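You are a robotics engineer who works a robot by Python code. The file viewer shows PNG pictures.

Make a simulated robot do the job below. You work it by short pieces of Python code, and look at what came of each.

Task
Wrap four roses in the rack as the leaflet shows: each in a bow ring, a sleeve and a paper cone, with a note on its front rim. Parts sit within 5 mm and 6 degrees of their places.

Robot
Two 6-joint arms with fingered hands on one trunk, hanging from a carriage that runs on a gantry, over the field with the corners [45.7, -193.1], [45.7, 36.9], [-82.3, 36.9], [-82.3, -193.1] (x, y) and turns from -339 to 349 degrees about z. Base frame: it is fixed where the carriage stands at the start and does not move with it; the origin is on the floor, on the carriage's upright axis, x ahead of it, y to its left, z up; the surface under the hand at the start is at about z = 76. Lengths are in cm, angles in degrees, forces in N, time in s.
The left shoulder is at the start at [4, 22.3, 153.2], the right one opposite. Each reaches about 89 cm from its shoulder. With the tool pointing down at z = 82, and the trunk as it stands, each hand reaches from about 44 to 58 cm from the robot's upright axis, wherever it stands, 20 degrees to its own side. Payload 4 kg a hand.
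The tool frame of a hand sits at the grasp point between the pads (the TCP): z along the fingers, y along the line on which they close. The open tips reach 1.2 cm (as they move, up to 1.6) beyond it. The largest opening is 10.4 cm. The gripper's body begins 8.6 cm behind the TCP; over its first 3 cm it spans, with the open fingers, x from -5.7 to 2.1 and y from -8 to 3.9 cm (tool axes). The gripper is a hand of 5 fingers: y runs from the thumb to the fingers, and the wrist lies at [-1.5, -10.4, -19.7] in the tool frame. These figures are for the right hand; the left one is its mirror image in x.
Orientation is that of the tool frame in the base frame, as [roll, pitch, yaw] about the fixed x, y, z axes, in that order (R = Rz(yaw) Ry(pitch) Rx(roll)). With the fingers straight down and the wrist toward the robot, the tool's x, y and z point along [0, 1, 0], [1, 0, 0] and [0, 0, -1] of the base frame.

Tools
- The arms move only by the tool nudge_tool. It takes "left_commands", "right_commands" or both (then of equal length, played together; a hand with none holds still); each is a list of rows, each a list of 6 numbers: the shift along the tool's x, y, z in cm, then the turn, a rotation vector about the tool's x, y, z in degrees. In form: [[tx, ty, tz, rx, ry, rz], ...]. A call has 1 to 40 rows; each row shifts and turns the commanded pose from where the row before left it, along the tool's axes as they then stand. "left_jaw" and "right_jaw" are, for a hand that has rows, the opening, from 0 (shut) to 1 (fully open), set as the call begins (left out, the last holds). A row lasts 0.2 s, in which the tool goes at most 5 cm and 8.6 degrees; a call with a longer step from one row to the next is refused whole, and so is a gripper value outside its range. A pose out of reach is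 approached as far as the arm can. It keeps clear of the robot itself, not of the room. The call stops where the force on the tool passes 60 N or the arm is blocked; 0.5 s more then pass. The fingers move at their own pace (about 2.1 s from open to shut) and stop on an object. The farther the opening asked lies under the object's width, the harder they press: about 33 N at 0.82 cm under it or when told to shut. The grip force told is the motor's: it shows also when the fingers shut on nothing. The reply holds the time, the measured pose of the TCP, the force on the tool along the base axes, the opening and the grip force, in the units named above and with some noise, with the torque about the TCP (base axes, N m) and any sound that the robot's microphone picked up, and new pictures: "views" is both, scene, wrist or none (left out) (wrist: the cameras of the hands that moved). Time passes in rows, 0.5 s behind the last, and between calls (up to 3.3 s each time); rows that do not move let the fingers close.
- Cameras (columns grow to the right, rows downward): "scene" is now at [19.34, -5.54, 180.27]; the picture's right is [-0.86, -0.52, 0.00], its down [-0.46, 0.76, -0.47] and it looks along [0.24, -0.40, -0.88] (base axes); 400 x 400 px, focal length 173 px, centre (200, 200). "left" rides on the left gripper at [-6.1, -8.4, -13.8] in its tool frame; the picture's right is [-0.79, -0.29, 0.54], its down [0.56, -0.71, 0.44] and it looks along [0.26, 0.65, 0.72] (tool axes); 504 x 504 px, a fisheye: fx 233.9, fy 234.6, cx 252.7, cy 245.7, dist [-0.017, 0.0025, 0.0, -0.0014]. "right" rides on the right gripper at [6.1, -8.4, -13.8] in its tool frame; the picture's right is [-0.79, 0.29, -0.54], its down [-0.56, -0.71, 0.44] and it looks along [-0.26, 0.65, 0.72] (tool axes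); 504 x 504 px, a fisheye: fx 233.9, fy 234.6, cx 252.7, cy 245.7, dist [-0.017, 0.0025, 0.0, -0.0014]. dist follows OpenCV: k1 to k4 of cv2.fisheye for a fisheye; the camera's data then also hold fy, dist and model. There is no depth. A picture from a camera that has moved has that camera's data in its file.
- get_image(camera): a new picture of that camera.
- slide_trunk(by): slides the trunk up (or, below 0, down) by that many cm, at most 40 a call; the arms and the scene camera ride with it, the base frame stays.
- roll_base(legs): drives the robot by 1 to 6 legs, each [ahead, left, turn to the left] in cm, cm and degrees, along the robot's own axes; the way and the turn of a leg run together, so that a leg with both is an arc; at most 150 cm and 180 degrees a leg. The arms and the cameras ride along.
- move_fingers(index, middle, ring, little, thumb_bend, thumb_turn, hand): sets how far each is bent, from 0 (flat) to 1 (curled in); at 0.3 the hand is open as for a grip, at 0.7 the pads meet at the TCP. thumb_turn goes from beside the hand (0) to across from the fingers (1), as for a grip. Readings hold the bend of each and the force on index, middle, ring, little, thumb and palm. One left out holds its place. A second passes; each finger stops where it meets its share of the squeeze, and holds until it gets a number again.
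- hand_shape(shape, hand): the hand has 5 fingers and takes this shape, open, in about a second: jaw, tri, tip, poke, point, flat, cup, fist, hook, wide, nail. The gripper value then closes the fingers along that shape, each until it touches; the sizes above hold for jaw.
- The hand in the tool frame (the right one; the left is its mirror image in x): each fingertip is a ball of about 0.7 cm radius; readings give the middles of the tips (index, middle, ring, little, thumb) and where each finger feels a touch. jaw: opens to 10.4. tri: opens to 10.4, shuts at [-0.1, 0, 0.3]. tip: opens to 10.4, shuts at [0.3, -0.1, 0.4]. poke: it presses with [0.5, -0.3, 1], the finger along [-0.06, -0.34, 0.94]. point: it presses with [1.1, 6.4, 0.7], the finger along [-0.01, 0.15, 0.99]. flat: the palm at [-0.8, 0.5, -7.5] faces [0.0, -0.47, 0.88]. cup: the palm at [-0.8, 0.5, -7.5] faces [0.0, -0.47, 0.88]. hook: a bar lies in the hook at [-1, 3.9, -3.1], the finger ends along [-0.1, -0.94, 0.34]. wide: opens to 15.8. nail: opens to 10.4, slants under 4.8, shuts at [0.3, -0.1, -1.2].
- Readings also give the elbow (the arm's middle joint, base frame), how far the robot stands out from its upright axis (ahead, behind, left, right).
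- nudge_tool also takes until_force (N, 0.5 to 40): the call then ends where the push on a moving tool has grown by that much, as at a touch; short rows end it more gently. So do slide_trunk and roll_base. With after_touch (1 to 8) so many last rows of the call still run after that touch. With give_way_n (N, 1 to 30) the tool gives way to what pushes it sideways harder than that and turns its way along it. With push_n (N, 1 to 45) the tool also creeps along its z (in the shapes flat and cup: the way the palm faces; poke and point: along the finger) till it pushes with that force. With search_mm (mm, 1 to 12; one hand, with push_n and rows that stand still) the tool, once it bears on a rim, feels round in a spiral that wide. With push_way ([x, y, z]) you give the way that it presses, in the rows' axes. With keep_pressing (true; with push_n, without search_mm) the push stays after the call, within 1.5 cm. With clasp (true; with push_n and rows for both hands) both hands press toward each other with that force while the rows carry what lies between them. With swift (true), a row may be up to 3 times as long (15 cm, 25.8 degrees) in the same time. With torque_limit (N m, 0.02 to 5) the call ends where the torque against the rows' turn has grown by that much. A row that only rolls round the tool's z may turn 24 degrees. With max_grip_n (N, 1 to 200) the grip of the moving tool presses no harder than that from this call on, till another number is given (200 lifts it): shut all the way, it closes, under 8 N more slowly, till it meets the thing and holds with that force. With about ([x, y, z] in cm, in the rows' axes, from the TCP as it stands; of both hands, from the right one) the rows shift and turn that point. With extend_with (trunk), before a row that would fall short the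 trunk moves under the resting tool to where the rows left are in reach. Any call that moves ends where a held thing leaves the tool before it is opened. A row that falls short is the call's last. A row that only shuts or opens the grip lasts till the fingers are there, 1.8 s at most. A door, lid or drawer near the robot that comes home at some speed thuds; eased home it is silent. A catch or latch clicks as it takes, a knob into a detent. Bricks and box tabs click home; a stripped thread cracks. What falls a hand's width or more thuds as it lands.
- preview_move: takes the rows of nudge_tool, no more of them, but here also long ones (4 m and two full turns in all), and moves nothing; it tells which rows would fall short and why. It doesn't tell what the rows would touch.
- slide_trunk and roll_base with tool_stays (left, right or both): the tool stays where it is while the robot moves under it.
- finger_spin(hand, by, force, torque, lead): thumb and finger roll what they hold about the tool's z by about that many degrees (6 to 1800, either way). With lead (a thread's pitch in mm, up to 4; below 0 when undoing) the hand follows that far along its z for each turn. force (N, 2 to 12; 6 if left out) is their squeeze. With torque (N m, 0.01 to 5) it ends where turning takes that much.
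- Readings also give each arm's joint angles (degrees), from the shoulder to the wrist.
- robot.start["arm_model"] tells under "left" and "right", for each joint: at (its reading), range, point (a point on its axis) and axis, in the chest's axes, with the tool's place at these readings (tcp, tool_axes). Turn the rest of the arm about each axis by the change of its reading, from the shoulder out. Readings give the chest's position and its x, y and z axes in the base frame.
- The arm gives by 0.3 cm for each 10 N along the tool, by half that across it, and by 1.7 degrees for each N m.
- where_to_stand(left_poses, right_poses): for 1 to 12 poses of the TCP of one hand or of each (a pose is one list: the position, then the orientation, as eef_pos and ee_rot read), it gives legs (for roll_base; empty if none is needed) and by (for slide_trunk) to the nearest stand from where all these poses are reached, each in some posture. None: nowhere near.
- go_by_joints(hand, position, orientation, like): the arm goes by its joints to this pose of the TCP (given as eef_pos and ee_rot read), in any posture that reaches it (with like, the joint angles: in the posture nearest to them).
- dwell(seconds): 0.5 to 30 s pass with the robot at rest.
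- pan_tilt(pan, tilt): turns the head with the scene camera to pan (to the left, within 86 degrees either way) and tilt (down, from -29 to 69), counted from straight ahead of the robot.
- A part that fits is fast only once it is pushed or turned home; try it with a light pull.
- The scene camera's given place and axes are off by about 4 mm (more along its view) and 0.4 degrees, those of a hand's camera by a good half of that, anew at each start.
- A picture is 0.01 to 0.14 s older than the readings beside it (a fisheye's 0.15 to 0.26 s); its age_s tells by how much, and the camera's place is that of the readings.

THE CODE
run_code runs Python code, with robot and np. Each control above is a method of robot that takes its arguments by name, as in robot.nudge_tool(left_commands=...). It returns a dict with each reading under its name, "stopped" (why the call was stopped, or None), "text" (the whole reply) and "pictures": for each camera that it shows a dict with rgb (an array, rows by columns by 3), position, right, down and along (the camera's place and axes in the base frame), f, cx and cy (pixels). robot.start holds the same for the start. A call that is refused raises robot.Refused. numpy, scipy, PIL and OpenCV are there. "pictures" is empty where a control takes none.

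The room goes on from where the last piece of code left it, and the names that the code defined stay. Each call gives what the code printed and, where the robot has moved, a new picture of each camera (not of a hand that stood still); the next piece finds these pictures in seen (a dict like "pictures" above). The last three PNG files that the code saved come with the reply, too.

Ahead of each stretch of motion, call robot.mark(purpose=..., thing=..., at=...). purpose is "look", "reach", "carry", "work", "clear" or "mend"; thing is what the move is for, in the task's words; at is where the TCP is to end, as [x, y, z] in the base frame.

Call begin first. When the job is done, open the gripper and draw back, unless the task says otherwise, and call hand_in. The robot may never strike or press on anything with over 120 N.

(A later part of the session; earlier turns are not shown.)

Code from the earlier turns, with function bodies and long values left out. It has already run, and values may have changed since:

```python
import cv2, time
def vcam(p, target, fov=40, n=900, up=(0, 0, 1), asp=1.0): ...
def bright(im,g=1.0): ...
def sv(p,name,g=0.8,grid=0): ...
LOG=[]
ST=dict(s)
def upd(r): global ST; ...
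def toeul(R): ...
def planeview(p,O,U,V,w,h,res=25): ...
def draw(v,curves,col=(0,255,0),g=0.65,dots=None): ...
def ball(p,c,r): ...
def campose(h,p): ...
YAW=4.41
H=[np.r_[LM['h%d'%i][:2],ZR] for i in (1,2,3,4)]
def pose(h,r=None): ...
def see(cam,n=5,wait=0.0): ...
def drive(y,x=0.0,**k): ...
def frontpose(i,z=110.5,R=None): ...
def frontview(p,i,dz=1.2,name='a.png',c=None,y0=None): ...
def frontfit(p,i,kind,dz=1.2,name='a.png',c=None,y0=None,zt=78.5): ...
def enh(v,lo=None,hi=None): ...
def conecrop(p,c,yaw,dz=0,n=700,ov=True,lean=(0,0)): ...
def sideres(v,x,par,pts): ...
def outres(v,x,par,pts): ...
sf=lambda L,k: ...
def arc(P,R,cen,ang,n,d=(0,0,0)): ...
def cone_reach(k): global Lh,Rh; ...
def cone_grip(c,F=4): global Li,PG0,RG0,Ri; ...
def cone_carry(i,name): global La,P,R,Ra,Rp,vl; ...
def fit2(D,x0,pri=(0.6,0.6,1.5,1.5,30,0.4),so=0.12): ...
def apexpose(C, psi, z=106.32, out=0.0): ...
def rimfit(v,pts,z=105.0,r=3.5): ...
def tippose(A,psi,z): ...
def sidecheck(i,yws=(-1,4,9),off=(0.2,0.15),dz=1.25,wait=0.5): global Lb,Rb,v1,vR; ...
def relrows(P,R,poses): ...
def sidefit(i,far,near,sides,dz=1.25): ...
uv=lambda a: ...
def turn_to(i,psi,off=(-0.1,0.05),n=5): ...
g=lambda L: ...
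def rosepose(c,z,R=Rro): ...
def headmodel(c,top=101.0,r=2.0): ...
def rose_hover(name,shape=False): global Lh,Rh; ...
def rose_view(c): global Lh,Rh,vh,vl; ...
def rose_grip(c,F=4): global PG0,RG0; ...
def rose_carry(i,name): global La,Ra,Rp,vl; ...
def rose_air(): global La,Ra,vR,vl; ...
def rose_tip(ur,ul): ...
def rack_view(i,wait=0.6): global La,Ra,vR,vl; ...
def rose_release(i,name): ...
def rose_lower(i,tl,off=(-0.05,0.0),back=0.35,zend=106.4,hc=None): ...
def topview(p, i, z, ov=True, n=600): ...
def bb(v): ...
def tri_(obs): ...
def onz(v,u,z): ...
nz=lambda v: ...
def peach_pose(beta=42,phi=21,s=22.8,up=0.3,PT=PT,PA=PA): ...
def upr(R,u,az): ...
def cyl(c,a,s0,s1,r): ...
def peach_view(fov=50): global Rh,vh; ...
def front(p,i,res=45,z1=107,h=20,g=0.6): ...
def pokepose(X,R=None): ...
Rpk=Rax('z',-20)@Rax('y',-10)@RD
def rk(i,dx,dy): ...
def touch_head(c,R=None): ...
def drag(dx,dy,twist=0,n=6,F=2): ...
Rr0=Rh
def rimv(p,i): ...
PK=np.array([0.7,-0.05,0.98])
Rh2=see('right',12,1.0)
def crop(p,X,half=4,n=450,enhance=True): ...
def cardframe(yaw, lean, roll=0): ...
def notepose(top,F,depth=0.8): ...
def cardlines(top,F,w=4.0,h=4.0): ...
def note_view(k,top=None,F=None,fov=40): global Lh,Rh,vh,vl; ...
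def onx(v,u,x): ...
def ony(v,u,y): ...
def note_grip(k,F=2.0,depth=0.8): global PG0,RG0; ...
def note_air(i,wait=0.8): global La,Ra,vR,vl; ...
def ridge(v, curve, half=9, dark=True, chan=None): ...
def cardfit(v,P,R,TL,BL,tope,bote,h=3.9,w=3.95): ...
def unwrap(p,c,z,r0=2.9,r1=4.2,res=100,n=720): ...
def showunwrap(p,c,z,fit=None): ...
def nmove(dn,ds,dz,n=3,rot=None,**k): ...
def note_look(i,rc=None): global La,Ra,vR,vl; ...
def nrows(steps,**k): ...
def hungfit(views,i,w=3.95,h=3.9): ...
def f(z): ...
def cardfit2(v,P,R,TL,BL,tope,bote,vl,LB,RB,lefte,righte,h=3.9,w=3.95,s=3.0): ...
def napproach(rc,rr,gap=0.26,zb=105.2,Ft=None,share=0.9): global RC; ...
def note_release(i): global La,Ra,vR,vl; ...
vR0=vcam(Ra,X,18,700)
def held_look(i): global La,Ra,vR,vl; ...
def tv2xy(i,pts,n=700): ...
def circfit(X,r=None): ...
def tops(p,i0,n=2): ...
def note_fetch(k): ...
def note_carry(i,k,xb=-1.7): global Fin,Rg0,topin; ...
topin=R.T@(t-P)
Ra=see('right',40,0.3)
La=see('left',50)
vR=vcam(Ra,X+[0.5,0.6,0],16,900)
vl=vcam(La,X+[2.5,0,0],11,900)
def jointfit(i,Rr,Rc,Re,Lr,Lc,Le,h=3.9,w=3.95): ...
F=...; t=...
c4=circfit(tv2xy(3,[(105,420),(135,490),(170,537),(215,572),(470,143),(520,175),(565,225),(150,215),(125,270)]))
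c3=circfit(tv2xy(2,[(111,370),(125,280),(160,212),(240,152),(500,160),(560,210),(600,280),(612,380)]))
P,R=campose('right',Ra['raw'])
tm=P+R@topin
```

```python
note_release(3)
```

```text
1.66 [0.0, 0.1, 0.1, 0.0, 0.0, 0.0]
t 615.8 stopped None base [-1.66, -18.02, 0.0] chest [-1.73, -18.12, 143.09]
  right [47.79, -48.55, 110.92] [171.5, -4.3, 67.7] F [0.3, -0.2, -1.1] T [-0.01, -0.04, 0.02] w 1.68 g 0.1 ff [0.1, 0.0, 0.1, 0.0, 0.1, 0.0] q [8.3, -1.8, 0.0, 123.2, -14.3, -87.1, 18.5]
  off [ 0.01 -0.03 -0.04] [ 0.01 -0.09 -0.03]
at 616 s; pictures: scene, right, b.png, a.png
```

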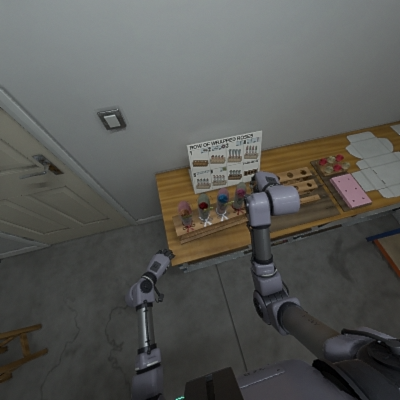

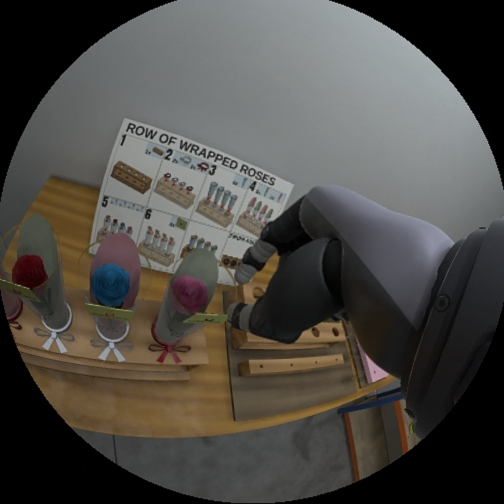

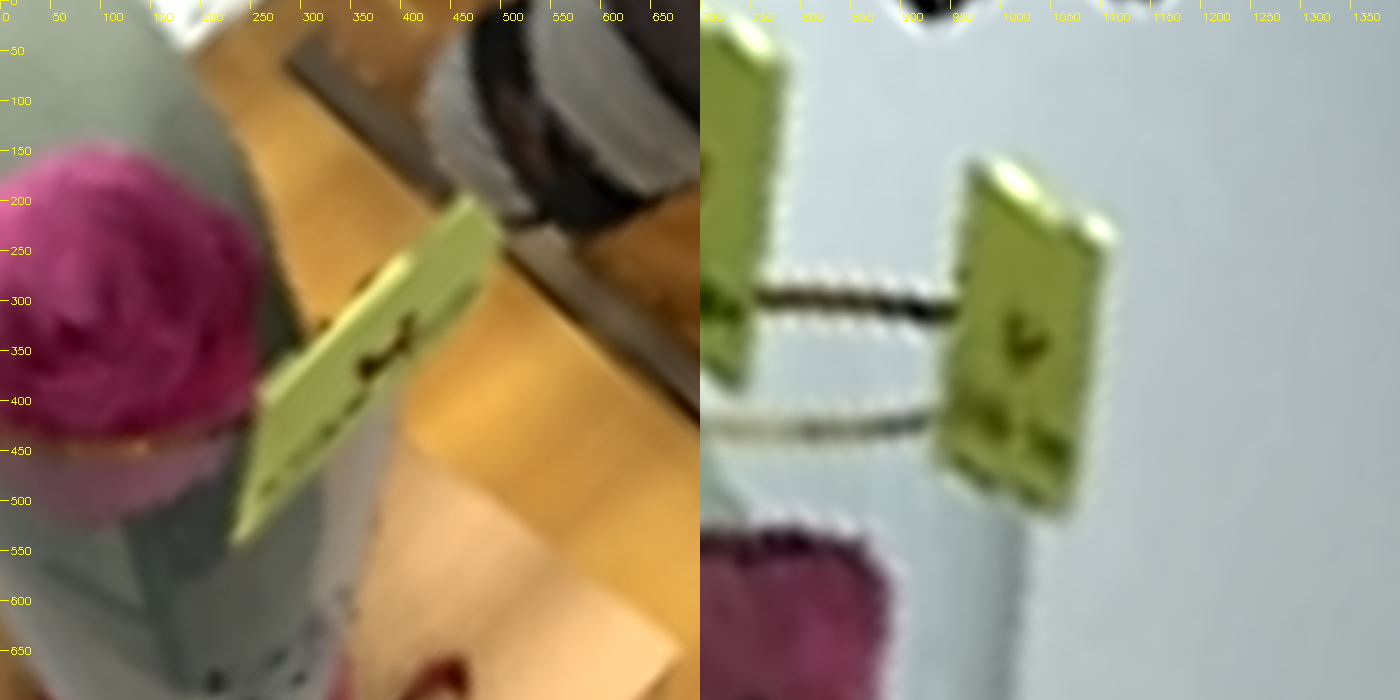

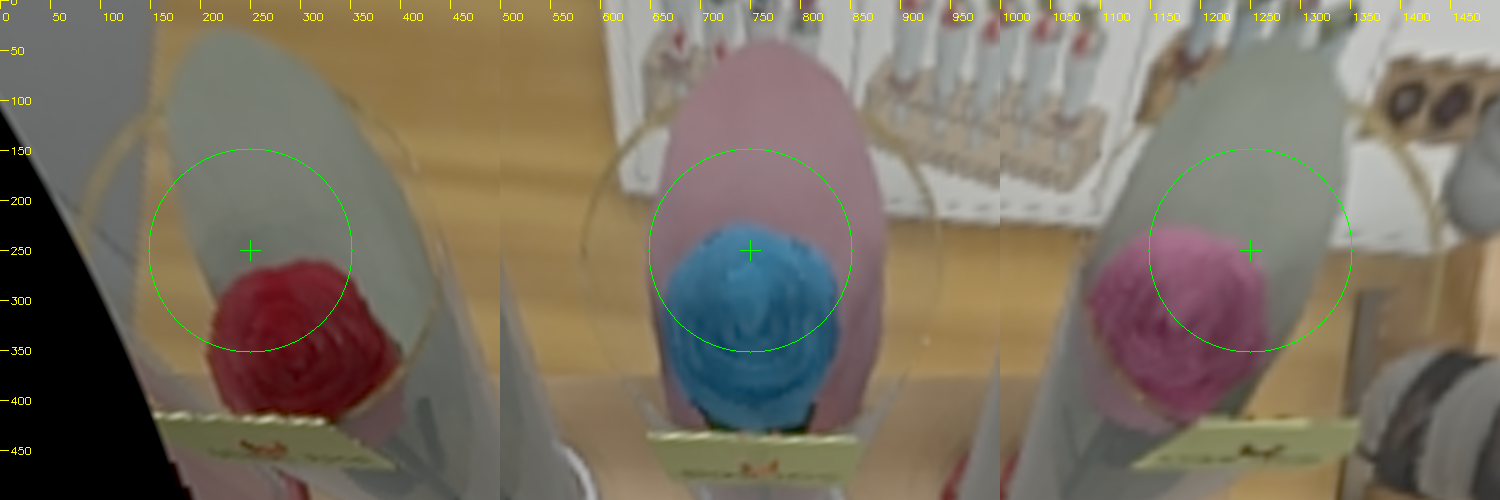

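```python
t,F=hungfit([(vR,{0:(260,388),3:(231,553)},{0:[(330,324),(400,256),(462,196)],2:[(320,462),(400,377),(470,305)]},3,False),(vl,{0:(270,153),1:(415,238),2:(366,524),3:(234,462)},{},5,True)],3)
sv(tops(Ra,1,3),'a.png',1,50)
print(Ra['position'],La['position'])
Ra=see('right',40);La=see('left',50)
R4,L4=Ra,La
sv(np.hstack([topview(Ra,j,101.5,n=500) for j in (1,2,3)]),'b.png',1,50)
sv(np.hstack([front(La,i,z1=109,h=22) for i in range(4)]),'c.png',1,50)
```

```text
top [ 47.51 -48.31 106.8 ] mid [ 47.76 -48.24 104.92] yaw lean roll [4.87 7.72 1.38] sd [0.04 0.04 0.09 0.46 0.32 0.5 ] res [ 0.   0.1  0.9 -0.4 -1.1 -0.2 -0.1 -0.2  0.6 -0.5 -0.8  2.2  1.2 -1.2  1.2  1.4 -0.6  1.3 -1.7]
[ 39.91 -40.23 123.9 ] [21.59 -4.41 91.25]
0 azimuth -30.5
1 azimuth -41.6
2 azimuth -49.5
3 azimuth -55.3
at 616 s; pictures: a.png, b.png, c.png
```

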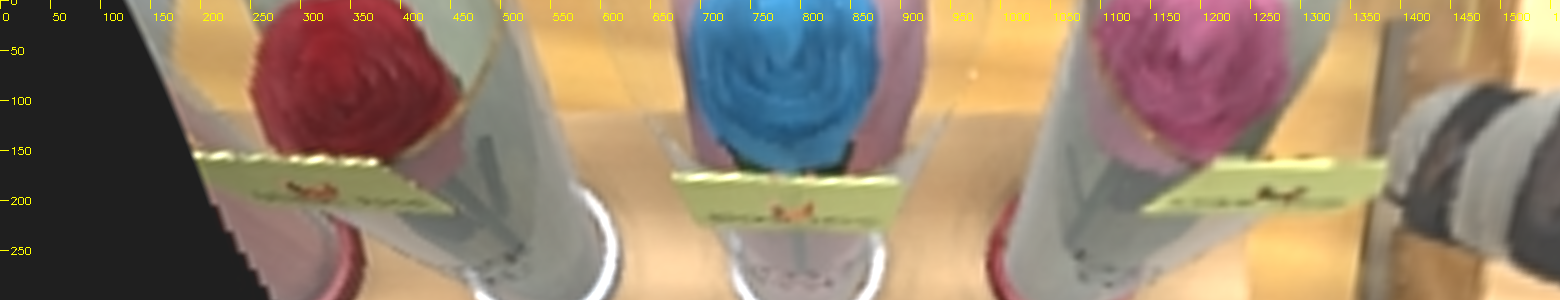

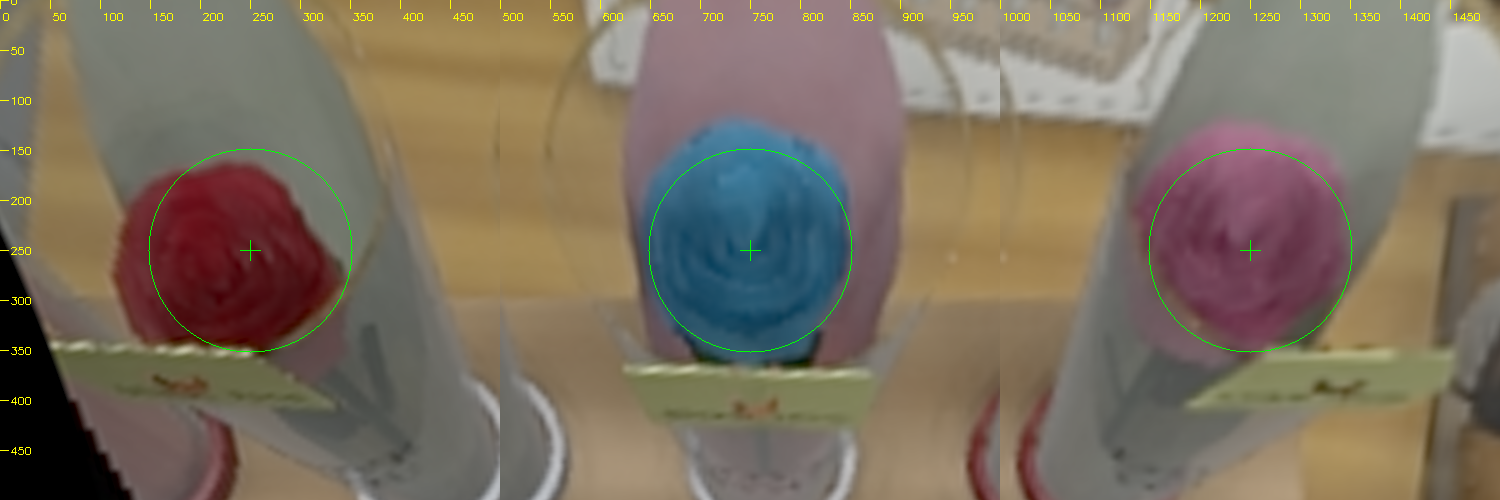

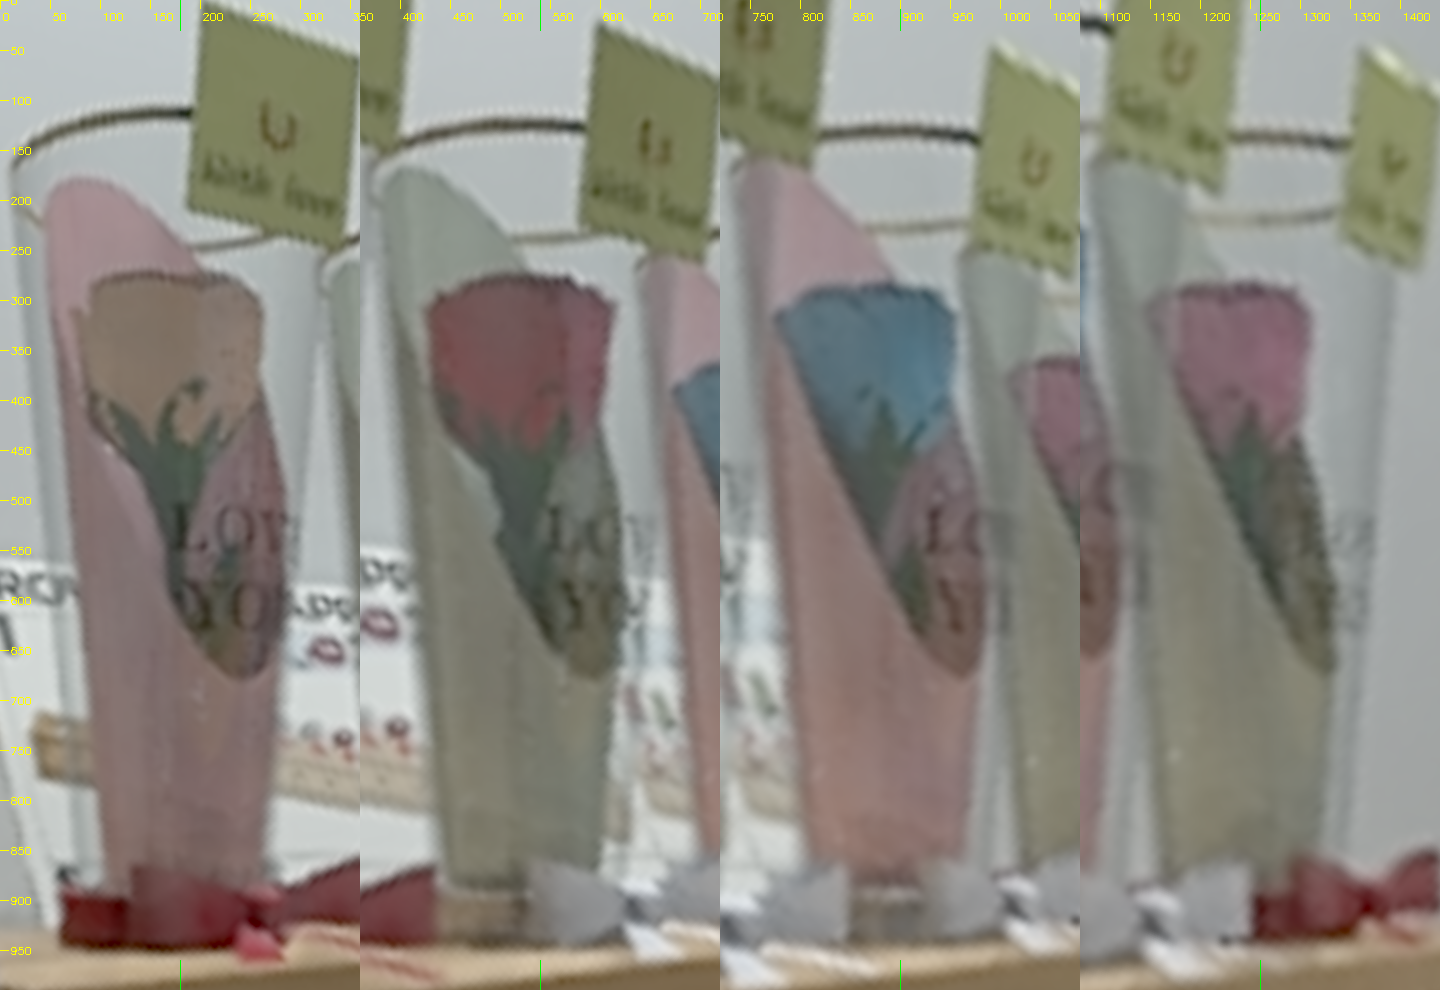

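```python
print(PK,Rpk,toeul(Rpk))
for i,t_ in enumerate(LOG):
    if 'poke' in t_ : print(i,t_[:200])
print(len(LOG))
import re as RE
for i in range(len(LOG)-45,len(LOG)):
    m=RE.search(r'right_eef_pos[^\n]*',LOG[i]);m2=RE.search(r'right_fingertips[^\n]*',LOG[i]);print(i,m.group(0)[:60] if m else None,m2.group(0)[:170] if m2 else None)
```

```text
ef_pos: [33.28, 23.36, 80.99]
left_ee_rot: [160.4, -0.2, 48.7]
left_ft_force: [0.9, 0.5, -0.7]
left_ft_torque: [0.05, 0.04, -0.01]
left_width: 3.23
left_grip_force: 0.1
left_shape: 
95 clock: 478.2
left_eef_pos: [33.27, 23.36, 80.99]
left_ee_rot: [160.4, -0.1, 48.7]
left_ft_force: [0.0, 0.3, -0.8]
left_ft_torque: [0.01, 0.04, 0.02]
left_width: 3.23
left_grip_force: 0.1
left_shape: j
120
75 right_eef_pos: [51.28, -38.82, 106.5] right_fingertips: [[0.84, 2.51, 0.38], [-1.0, 2.48, 0.45], [-2.74, -0.59, -6.18], [-4.26, -0.8, -6.8], [-0.04, -2.78, 0.29]]
76 right_eef_pos: [47.03, -94.21, 103.53] right_fingertips: [[0.85, 3.75, 0.42], [-0.99, 3.72, 0.32], [-2.61, -0.74, -5.5], [-4.19, -1.05, -6.24], [0.07, -3.89, 0.32]]
77 right_eef_pos: [47.31, -94.53, 100.15] right_fingertips: [[0.89, 3.43, 0.4], [-0.99, 3.46, 0.27], [-2.61, -0.74, -5.5], [-4.19, -1.05, -6.24], [-0.01, -3.48, 0.29]]
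78 right_eef_pos: [47.25, -94.46, 107.21] right_fingertips: [[0.79, 2.51, 0.43], [-0.97, 2.61, 0.43], [-2.58, -0.53, -6.17], [-4.17, -0.87, -6.8], [0.0, -2.86, 0.3]]
79 right_eef_pos: [51.59, -94.46, 131.9] right_fingertips: [[0.79, 2.51, 0.43], [-0.97, 2.61, 0.43], [-2.58, -0.53, -6.17], [-4.17, -0.87, -6.8], [0.0, -2.86, 0.3]]
80 right_eef_pos: [52.0, -47.81, 110.4] right_fingertips: [[0.79, 2.51, 0.43], [-0.97, 2.61, 0.43], [-2.58, -0.53, -6.17], [-4.17, -0.87, -6.8], [0.0, -2.86, 0.3]]
81 right_eef_pos: [52.09, -47.59, 106.32] right_fingertips: [[0.79, 2.51, 0.43], [-0.97, 2.61, 0.43], [-2.58, -0.53, -6.17], [-4.17, -0.87, -6.8], [0.0, -2.86, 0.3]]
82 right_eef_pos: [49.79, -66.83, 109.12] right_fingertips: [[0.89, 3.47, 0.38], [-0.98, -0.37, -4.7], [-2.64, -0.72, -5.51], [-4.22, -1.01, -6.26], [0.03, -3.67, 0.36]]
83 right_eef_pos: [49.84, -66.48, 86.34] right_fingertips: [[0.78, 3.15, 0.45], [-0.99, -0.32, -4.68], [-2.64, -0.72, -5.51], [-4.22, -1.01, -6.26], [0.04, -3.41, 0.27]]
84 right_eef_pos: [49.77, -66.32, 84.54] right_fingertips: [[0.78, 3.15, 0.45], [-0.99, -0.32, -4.68], [-2.64, -0.72, -5.51], [-4.22, -1.01, -6.26], [0.04, -3.41, 0.27]]
85 right_eef_pos: [49.4, -67.25, 93.99] right_fingertips: [[0.79, 2.43, 0.41], [-1.03, -0.2, -5.66], [-2.78, -0.52, -6.42], [-4.25, -0.8, -6.9], [-0.07, -2.83, 0.26]]
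86 right_eef_pos: [49.42, -64.44, 131.65] right_fingertips: [[0.79, 2.43, 0.41], [-1.03, -0.2, -5.66], [-2.78, -0.52, -6.42], [-4.25, -0.8, -6.9], [-0.07, -2.83, 0.26]]
87 right_eef_pos: [49.73, -21.59, 111.0] right_fingertips: [[0.79, 2.43, 0.41], [-1.03, -0.2, -5.66], [-2.78, -0.52, -6.42], [-4.25, -0.8, -6.9], [-0.07, -2.83, 0.26]]
88 right_eef_pos: [49.63, -21.36, 107.13] right_fingertips: [[0.79, 2.43, 0.41], [-1.03, -0.2, -5.66], [-2.78, -0.52, -6.42], [-4.25, -0.8, -6.9], [-0.07, -2.83, 0.26]]
89 right_eef_pos: [49.15, -20.9, 107.75] right_fingertips: [[0.48, 0.0, 0.28], [-0.98, -0.33, -4.67], [-2.53, -0.7, -5.5], [-4.13, -1.0, -6.2], [0.59, -0.32, -4.06]]
90 right_eef_pos: [48.77, -20.95, 103.81] right_fingertips: [[0.48, 0.0, 0.28], [-0.98, -0.33, -4.67], [-2.53, -0.7, -5.5], [-4.13, -1.0, -6.2], [0.59, -0.32, -4.06]]
91 right_eef_pos: [49.5, -21.45, 108.16] right_fingertips: [[0.49, -0.19, 0.23], [-0.98, -0.33, -4.67], [-2.53, -0.7, -5.5], [-4.13, -1.0, -6.2], [0.59, -0.32, -4.06]]
92 right_eef_pos: [49.3, -30.68, 106.61] right_fingertips: [[0.52, -0.01, 0.36], [-0.98, -0.33, -4.67], [-2.53, -0.7, -5.5], [-4.13, -1.0, -6.2], [0.59, -0.32, -4.06]]
93 right_eef_pos: [49.31, -30.87, 104.02] right_fingertips: [[0.52, -0.01, 0.36], [-0.98, -0.33, -4.67], [-2.53, -0.7, -5.5], [-4.13, -1.0, -6.2], [0.59, -0.32, -4.06]]
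94 right_eef_pos: [49.87, -30.06, 108.82] right_fingertips: [[0.49, -0.21, 0.12], [-0.98, -0.33, -4.67], [-2.53, -0.7, -5.5], [-4.13, -1.0, -6.2], [0.59, -0.32, -4.06]]
95 right_eef_pos: [49.13, -29.73, 103.94] right_fingertips: [[0.48, 0.0, 0.35], [-0.98, -0.33, -4.67], [-2.53, -0.7, -5.5], [-4.13, -1.0, -6.2], [0.59, -0.32, -4.06]]
96 right_eef_pos: [60.6, -104.24, 84.92] right_fingertips: [[0.69, 1.36, 0.4], [-0.98, -0.33, -4.67], [-2.53, -0.7, -5.5], [-4.13, -1.0, -6.2], [-0.04, -1.48, 0.28]]
97 right_eef_pos: [60.58, -104.61, 82.42] right_fingertips: [[0.69, 1.36, 0.4], [-0.98, -0.33, -4.67], [-2.53, -0.7, -5.5], [-4.13, -1.0, -6.2], [-0.04, -1.48, 0.28]]
98 right_eef_pos: [60.29, -104.65, 85.19] right_fingertips: [[0.62, 0.29, 0.42], [-0.99, -0.34, -5.18], [-2.58, -0.62, -5.79], [-4.23, -0.92, -6.5], [-0.04, -0.8, 0.25]]
99 right_eef_pos: [45.09, -105.19, 110.27] right_fingertips: [[0.62, 0.29, 0.42], [-0.99, -0.34, -5.18], [-2.58, -0.62, -5.79], [-4.23, -0.92, -6.5], [-0.04, -0.8, 0.25]]
100 right_eef_pos: [45.3, -21.72, 111.03] right_fingertips: [[0.66, 1.46, 0.45], [-1.03, -0.39, -4.78], [-2.63, -0.67, -5.52], [-4.2, -0.93, -6.2], [-0.06, -1.54, 0.29]]
101 right_eef_pos: [53.48, -104.58, 85.4] right_fingertips: [[0.66, 1.46, 0.45], [-1.03, -0.39, -4.78], [-2.63, -0.67, -5.52], [-4.2, -0.93, -6.2], [-0.06, -1.54, 0.29]]
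102 right_eef_pos: [53.37, -104.74, 82.32] right_fingertips: [[0.66, 1.46, 0.45], [-1.03, -0.39, -4.78], [-2.63, -0.67, -5.52], [-4.2, -0.93, -6.2], [-0.06, -1.54, 0.29]]
103 right_eef_pos: [53.36, -104.55, 85.04] right_fingertips: [[0.65, 0.54, 0.41], [-0.95, -0.38, -4.95], [-2.57, -0.73, -5.78], [-4.2, -0.9, -6.45], [0.0, -0.72, 0.32]]
104 right_eef_pos: [45.48, -104.21, 110.19] right_fingertips: [[0.65, 0.54, 0.41], [-0.95, -0.38, -4.95], [-2.57, -0.73, -5.78], [-4.2, -0.9, -6.45], [0.0, -0.72, 0.32]]
105 right_eef_pos: [45.67, -30.66, 111.01] right_fingertips: [[0.72, 1.4, 0.4], [-1.03, -0.3, -4.72], [-2.59, -0.66, -5.59], [-4.18, -0.82, -6.19], [-0.05, -1.57, 0.28]]
106 right_eef_pos: [46.06, -30.68, 106.54] right_fingertips: [[0.72, 1.4, 0.4], [-1.03, -0.3, -4.72], [-2.59, -0.66, -5.59], [-4.18, -0.82, -6.19], [-0.05, -1.57, 0.28]]
107 right_eef_pos: [46.07, -30.71, 111.09] right_fingertips: [[0.66, 1.42, 0.39], [-0.98, -0.43, -4.71], [-2.58, -0.69, -5.56], [-4.16, -0.79, -6.21], [-0.05, -1.56, 0.29]]
108 right_eef_pos: [46.28, -30.49, 106.48] right_fingertips: [[0.66, 1.42, 0.39], [-0.98, -0.43, -4.71], [-2.58, -0.69, -5.56], [-4.16, -0.79, -6.21], [-0.05, -1.56, 0.29]]
109 right_eef_pos: [45.93, -30.49, 110.9] right_fingertips: [[0.66, 1.41, 0.37], [-0.98, -0.47, -4.72], [-2.62, -0.69, -5.6], [-4.15, -0.92, -6.23], [-0.14, -1.65, 0.3]]
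110 right_eef_pos: [46.63, -104.66, 85.39] right_fingertips: [[0.66, 1.41, 0.37], [-0.98, -0.47, -4.72], [-2.62, -0.69, -5.6], [-4.15, -0.92, -6.23], [-0.14, -1.65, 0.3]]
111 right_eef_pos: [46.56, -104.43, 82.37] right_fingertips: [[0.66, 1.41, 0.37], [-0.98, -0.47, -4.72], [-2.62, -0.69, -5.6], [-4.15, -0.92, -6.23], [-0.14, -1.65, 0.3]]
112 right_eef_pos: [46.43, -104.33, 85.08] right_fingertips: [[0.61, 0.42, 0.36], [-0.94, -0.36, -5.05], [-2.58, -0.66, -5.77], [-4.17, -0.93, -6.55], [-0.02, -0.74, 0.33]]
113 right_eef_pos: [46.53, -104.69, 110.37] right_fingertips: [[0.61, 0.42, 0.36], [-0.94, -0.36, -5.05], [-2.58, -0.66, -5.77], [-4.17, -0.93, -6.55], [-0.07, -0.68, 0.36]]
114 right_eef_pos: [46.61, -39.44, 110.82] right_fingertips: [[0.69, 1.38, 0.36], [-1.02, -0.4, -4.73], [-2.57, -0.74, -5.54], [-4.16, -0.91, -6.18], [-0.03, -1.57, 0.3]]
115 right_eef_pos: [39.51, -104.56, 85.27] right_fingertips: [[0.69, 1.38, 0.36], [-1.02, -0.4, -4.73], [-2.57, -0.74, -5.54], [-4.16, -0.91, -6.18], [-0.03, -1.57, 0.3]]
116 right_eef_pos: [39.6, -104.4, 82.4] right_fingertips: [[0.69, 1.38, 0.36], [-1.02, -0.4, -4.73], [-2.57, -0.74, -5.54], [-4.16, -0.91, -6.18], [-0.03, -1.57, 0.3]]
117 right_eef_pos: [39.35, -104.42, 85.1] right_fingertips: [[0.61, 0.34, 0.44], [-1.0, -0.47, -5.05], [-2.61, -0.61, -5.78], [-4.22, -0.9, -6.53], [-0.18, -0.89, 0.43]]
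118 right_eef_pos: [42.33, -103.76, 110.29] right_fingertips: [[0.61, 0.21, 0.35], [-1.0, -0.47, -5.05], [-2.61, -0.61, -5.78], [-4.22, -0.9, -6.53], [-0.18, -0.89, 0.43]]
119 right_eef_pos: [47.79, -48.55, 110.92] right_fingertips: [[0.69, 1.3, 0.4], [-0.99, -0.31, -4.77], [-2.61, -0.73, -5.63], [-4.18, -1.02, -6.2], [0.03, -1.64, 0.33]]
at 616 s; pictures: none, as the robot has not moved
```

```python
print(PK,toeul(Rpk));print(Rpk)
T=np.array([[0.48,0.0,0.28],[-0.98,-0.33,-4.67],[-2.53,-0.7,-5.5],[-4.13,-1.0,-6.2],[0.59,-0.32,-4.06]])
print((T-PK)@Rpk.T)
for i in (89,90,91,92,93,94,95):
    print(i,RE.search(r'right_ee_rot[^\n]*',LOG[i]).group(0))
def fullside(p,i,res=40,z1=107,h=30):
    c=H[i][:2];d=np.r_[c,0]-p['position'];d[2]=0;d/=np.linalg.norm(d);U=np.array([d[1],-d[0],0])
    im=planeview(p,np.r_[c,z1]-4.5*U,U,[0,0,-1],9,h,res=res)
    im=np.clip((im/255)**0.55*255*1.2,0,255).astype(np.uint8).copy();return im
sv(np.hstack([fullside(L4,i) for i in range(4)]),'a.png',1,50)
```

```text
[ 0.7  -0.05  0.98] [170.   0.  70.]
[[ 0.34  0.93  0.16]
 [ 0.94 -0.34 -0.06]
 [ 0.    0.17 -0.98]]
[[-0.14 -0.18  0.7 ]
 [-1.76 -1.15  5.52]
 [-2.76 -2.43  6.27]
 [-3.7  -3.79  6.91]
 [-1.11  0.29  4.92]]
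89 right_ee_rot: [180.0, 0.0, 69.8]
90 right_ee_rot: [169.8, 0.0, 70.5]
91 right_ee_rot: [169.9, -0.1, 70.4]
92 right_ee_rot: [170.1, 0.2, 75.8]
93 right_ee_rot: [170.0, 0.2, 75.8]
94 right_ee_rot: [170.1, -0.2, 49.2]
95 right_ee_rot: [170.1, -0.2, 49.2]
at 616 s; pictures: a.png
```

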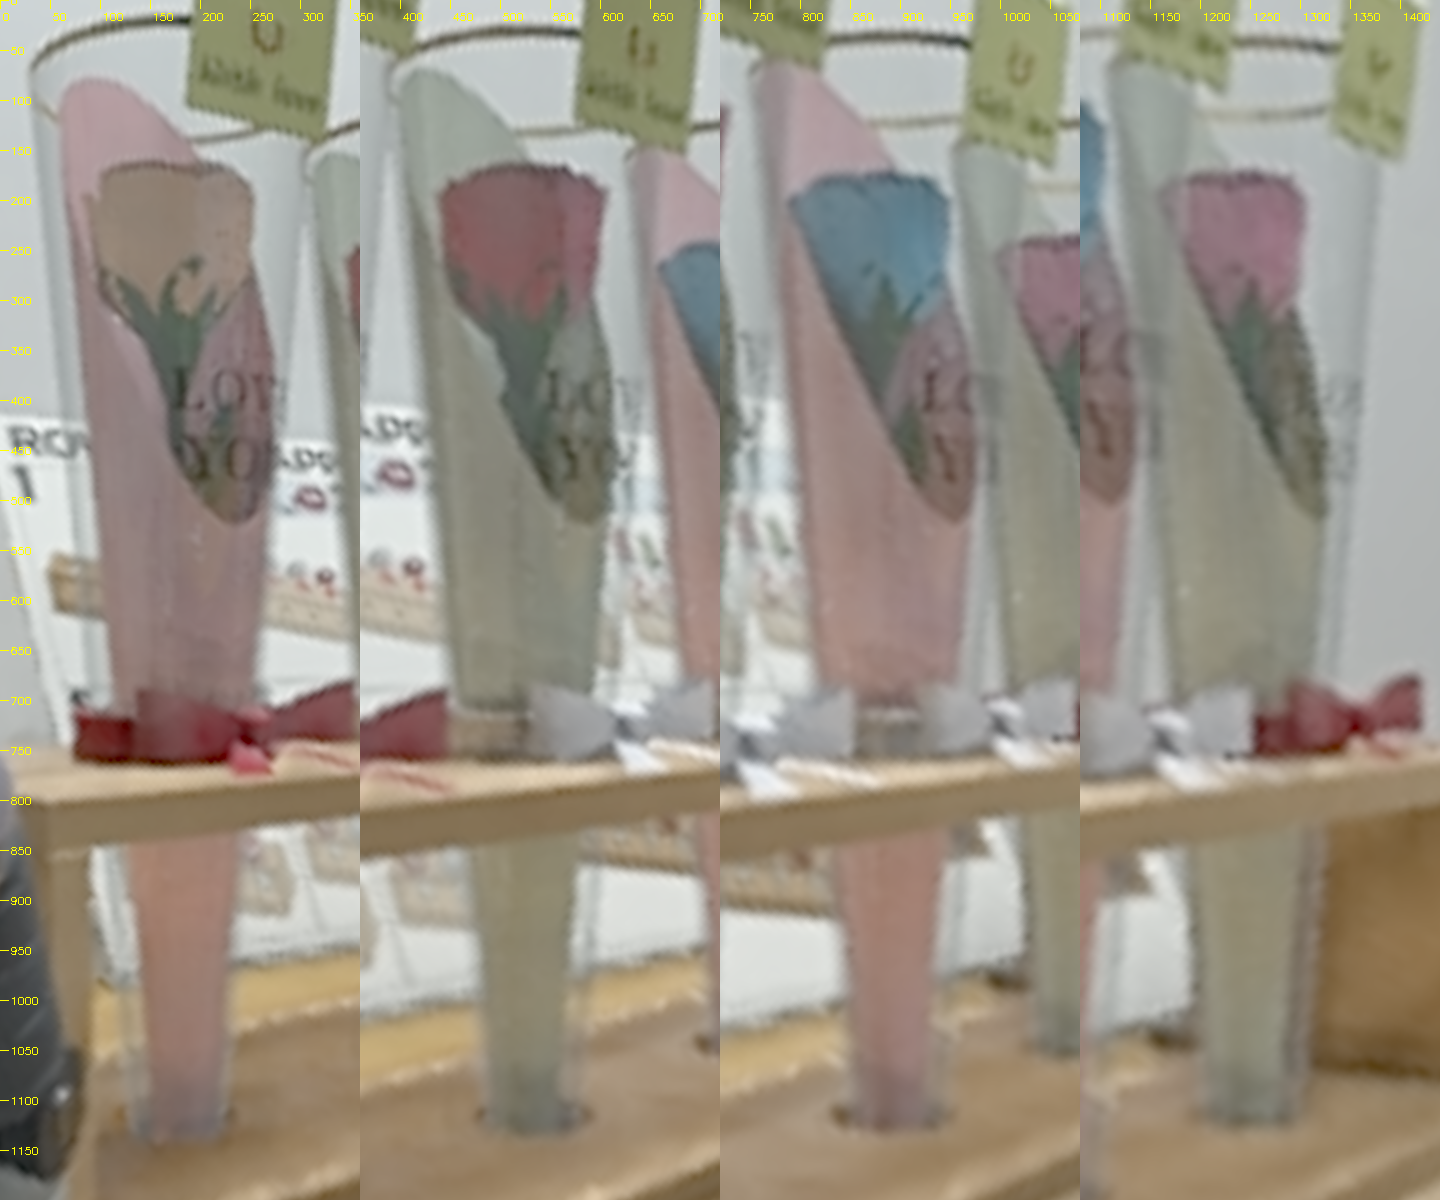

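```python
ims=[]
for nme in ['Ln','Lh2']:
    p=globals()[nme];print(nme,p['position'])
    ims.append(draw(enh(vcam(p,[49.5,-25,105],32,750)),[],g=1))
sv(np.hstack(ims),'a.png',1,50)
ims=[]
for nme in ['Rr0','Rn','Rh2']:
    p=globals()[nme];print(nme,p['position'],campose('right',p['raw'])[0],toeul(campose('right',p['raw'])[1]))
    ims.append(bright(p['rgb'],0.6))
sv(np.hstack(ims),'b.png',1,50)
```

```text
Ln [20.16 26.8  91.22]
Lh2 [20.16 26.8  91.22]
Rr0 [ 40.49 -22.58 118.88] [ 49.29 -30.81 106.62] [170.05   0.1   75.74]
Rn [ 45.62 -18.89 121.02] [ 49.87 -30.13 108.74] [170.01  -0.24  49.17]
Rh2 [ 45.86 -19.27 121.23] [ 50.11 -30.49 108.92] [170.1   -0.29  49.2 ]
at 616 s; pictures: a.png, b.png
```

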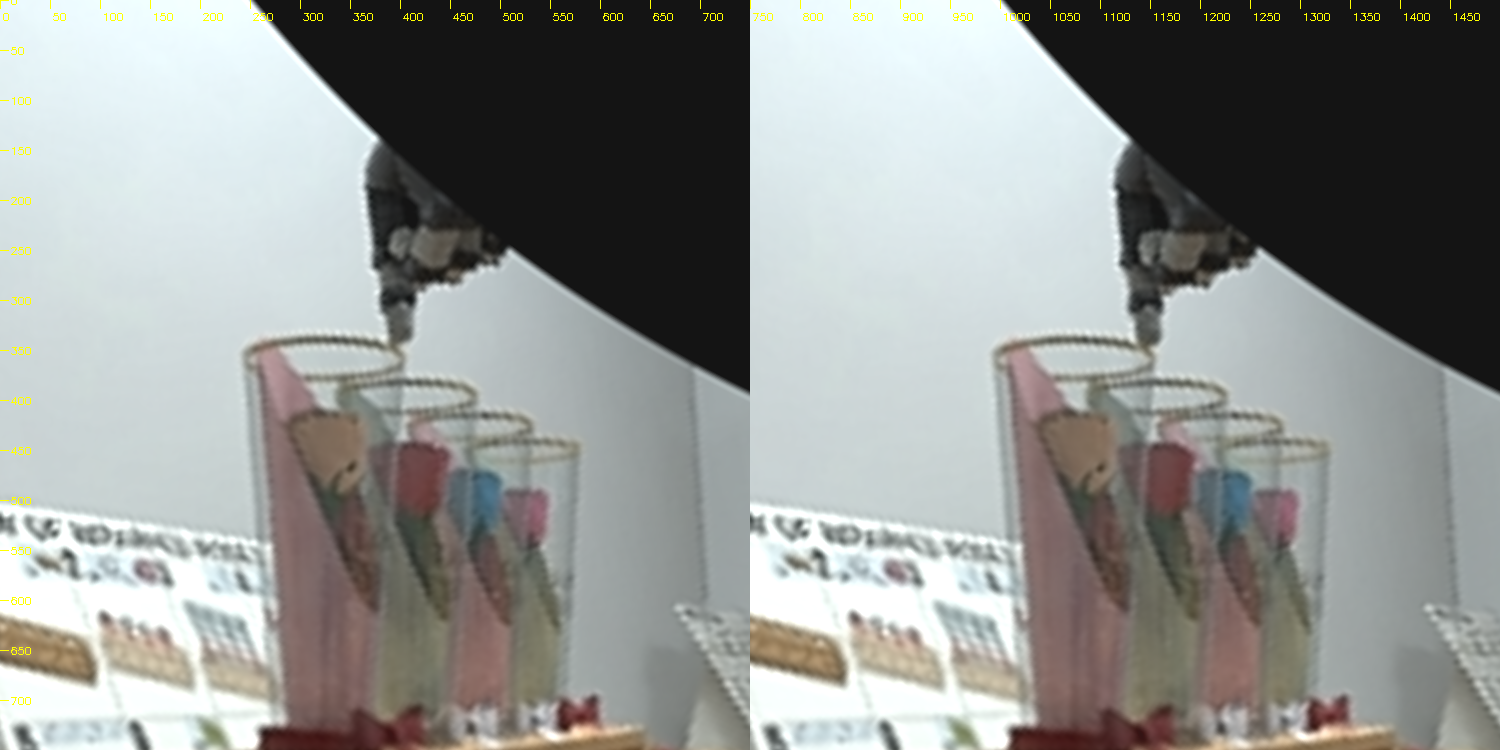

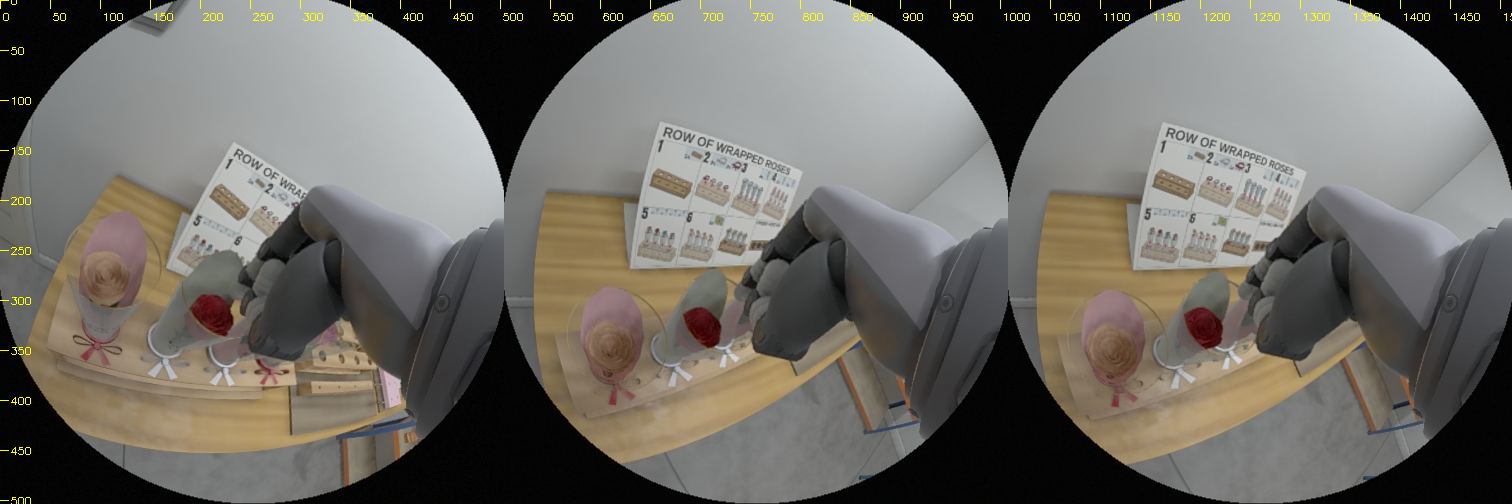

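```python
def headtop(p,i,z=101.8,n=500):
    im=topview(p,i,z,ov=False,n=n).copy()
    for r_ in (2.05,): cv2.circle(im,(n//2,n//2),int(r_*n/10),(0,255,0),1)
    cv2.drawMarker(im,(n//2,n//2),(0,255,0));return im
row1=np.hstack([headtop(Rh2,0),headtop(Rh2,1),headtop(Rr0,0)])
row2=np.hstack([headtop(vR0,0),headtop(R4,1),headtop(R4,2)])
sv(np.vstack([row1,row2]),'a.png',1,50)
```

```text
at 616 s; pictures: a.png
```

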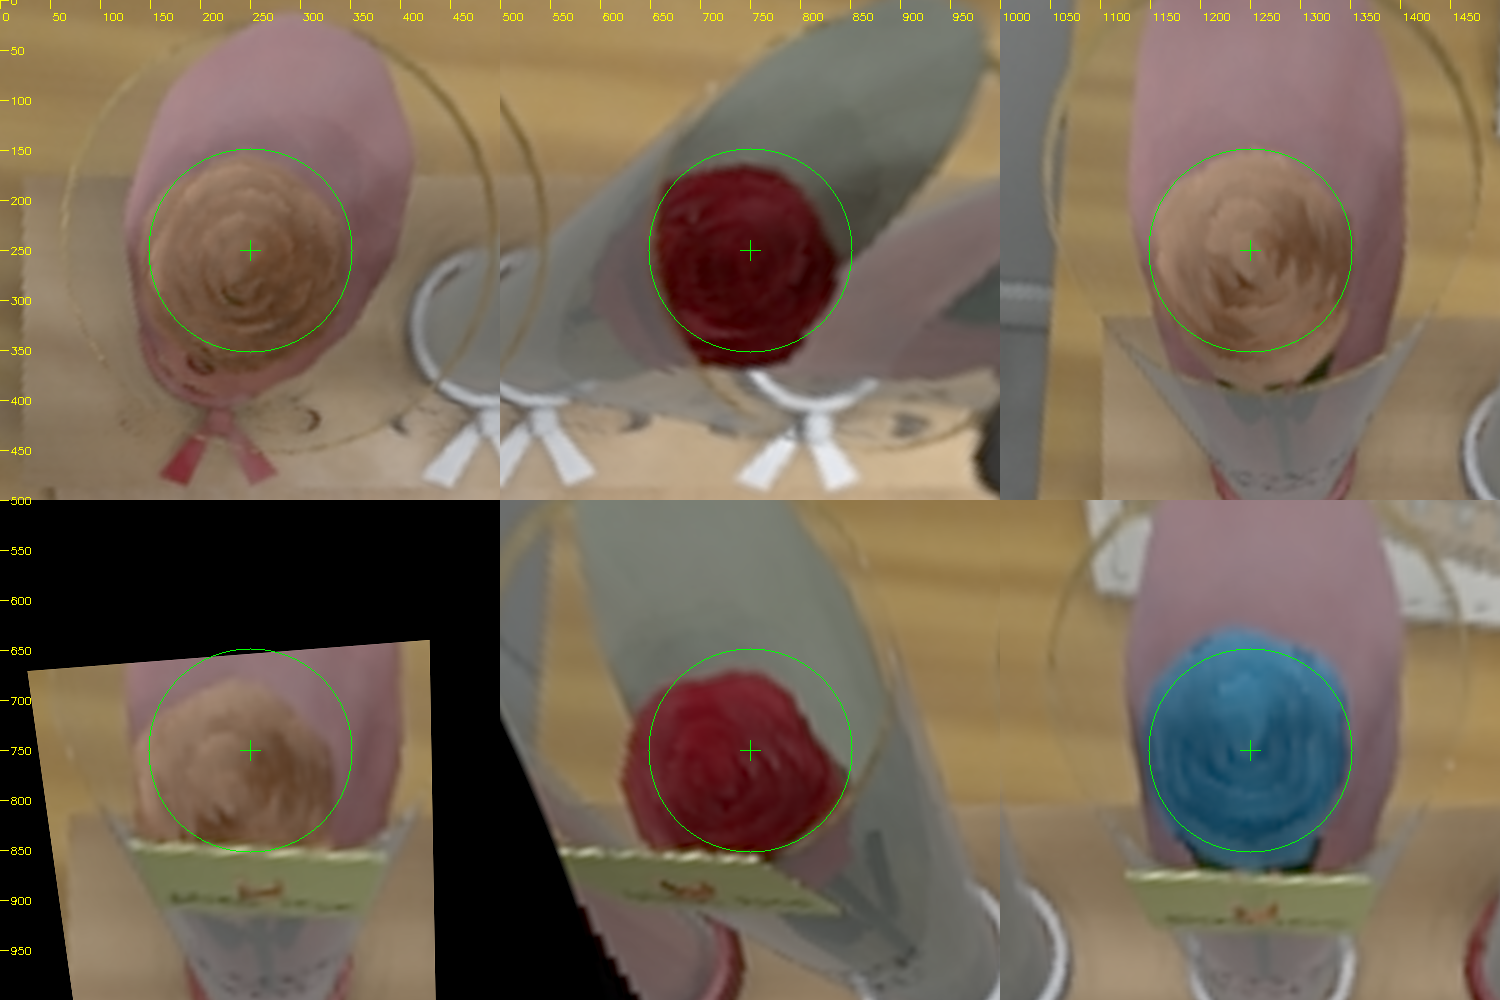

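```python
cP=rk(0,-0.68,0.3)
robot.mark(purpose='mend',thing='peach rose',at=[round(float(a),1) for a in pokepose(np.r_[cP,102.4])[0]])
r=upd(robot.move_fingers(index=0.72,thumb_bend=0.35,thumb_turn=0.0,hand='right'));print(r['right_fingertips'],r['right_finger forces'],[ (k,r[k]) for k in r if 'bend' in k or 'shape' in k])
P,R=pose('right');print(np.array(r['right_fingertips'])@R.T+P)
assert (np.array(r['right_fingertips'])@R.T+P)[:,2].min()>109
bx,by,hd=ST['robot x, y, heading']
drive(by+(-21.3-P[1]),x=bx)
Ra=see('right',24,0.8);La=see('left',30)
print(Ra['position'],pose('right')[0])
sv(np.hstack([headtop(Ra,0),headtop(Ra,1)]),'a.png',1,50)
sv(draw(enh(vcam(La,[48,-21,106],26,900)),[],g=1),'b.png',1,50)
```

```text
[[0.57, 0.21, 0.05], [-0.99, -0.31, -4.77], [-2.61, -0.73, -5.63], [-4.18, -1.02, -6.2], [6.11, -5.22, -1.14]] [0.0, 0.0, 0.0, 0.1, 0.0, 0.1] [('left_shape', 'jaw'), ('left_bend', [0.58, 0.58, 0.58, 0.58, 0.57, 1.0]), ('right_shape', 'fingers'), ('right_bend', [0.72, 0.93, 0.95, 0.96, 0.34, 0.57])]
[[ 48.06 -48.14 110.97]
 [ 46.2  -49.43 115.53]
 [ 45.06 -50.77 116.19]
 [ 44.1  -52.11 116.6 ]
 [ 45.03 -40.94 111.75]]
drive [-1.65, 8.69, -0.1] None 619.3
[ 40.04 -13.3  123.82] [ 47.65 -21.58 110.92]
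at 619 s; pictures: scene, right, left, a.png, b.png
```

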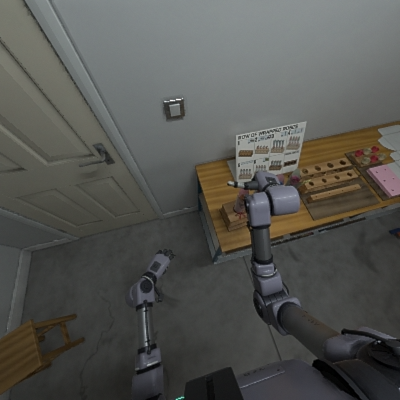

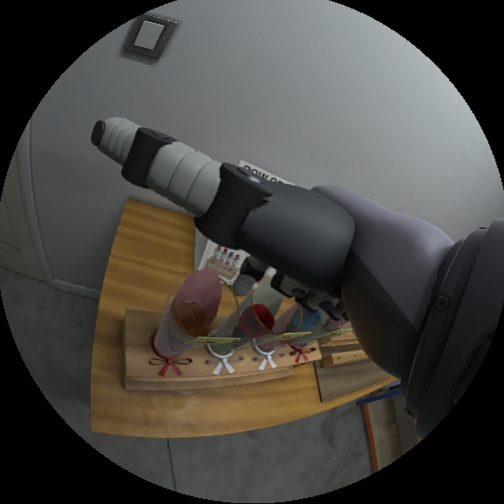

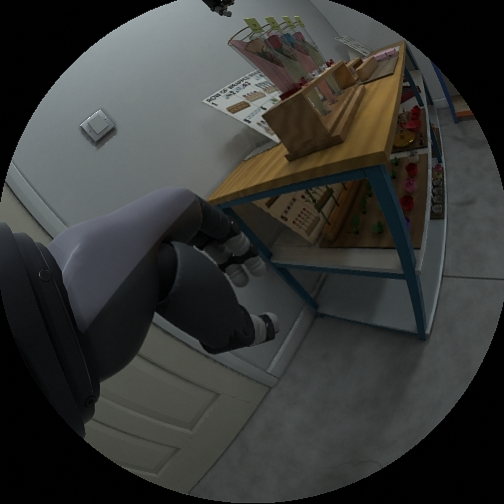

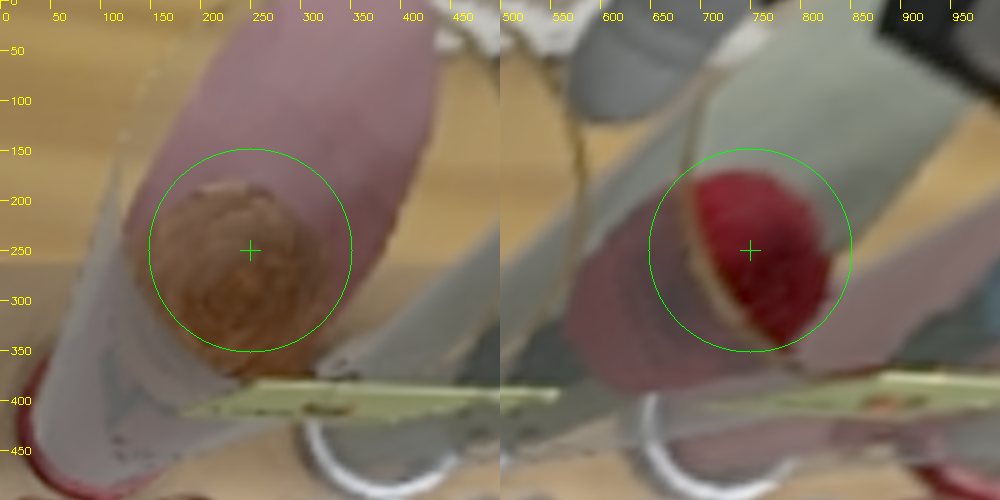

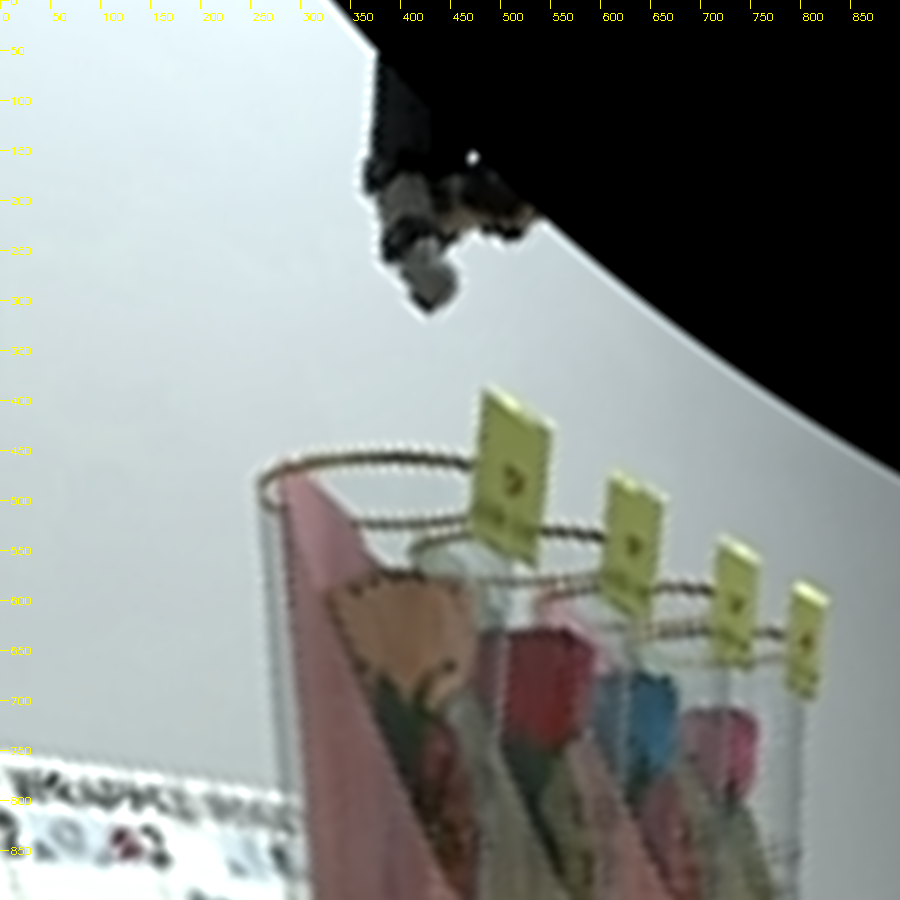

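```python
print(ST['right_fingertips'],ST['right_bend'])
Tt=np.array(ST['right_fingertips']);PKold=PK.copy()
PK=Tt[0]+Rpk.T@np.array([0,0,-0.7]);print(PK)
cP=rk(0,-0.55,0.3)
print(cP,(Tt-PK)@Rpk.T+np.r_[cP,102.4])
sv(draw(enh(vcam(Ra,pose('right')[0]+[0,0,3],80,900)),[ball(Ra,pose('right')[1]@Tt[i]+pose('right')[0],0.7) for i in range(5)],g=0.8),'a.png',1,50)
```

```text
[[0.57, 0.21, 0.05], [-0.99, -0.31, -4.77], [-2.61, -0.73, -5.63], [-4.18, -1.02, -6.2], [10.66, -2.3, -7.66]] [0.72, 0.93, 0.95, 0.96, 0.35, 0.0]
[0.57 0.09 0.74]
[ 49.   -20.61] [[ 49.   -20.61 103.1 ]
 [ 47.2  -21.61 107.76]
 [ 46.12 -22.94 108.53]
 [ 45.22 -24.29 109.04]
 [ 48.87  -9.82 110.26]]
at 619 s; pictures: a.png
```

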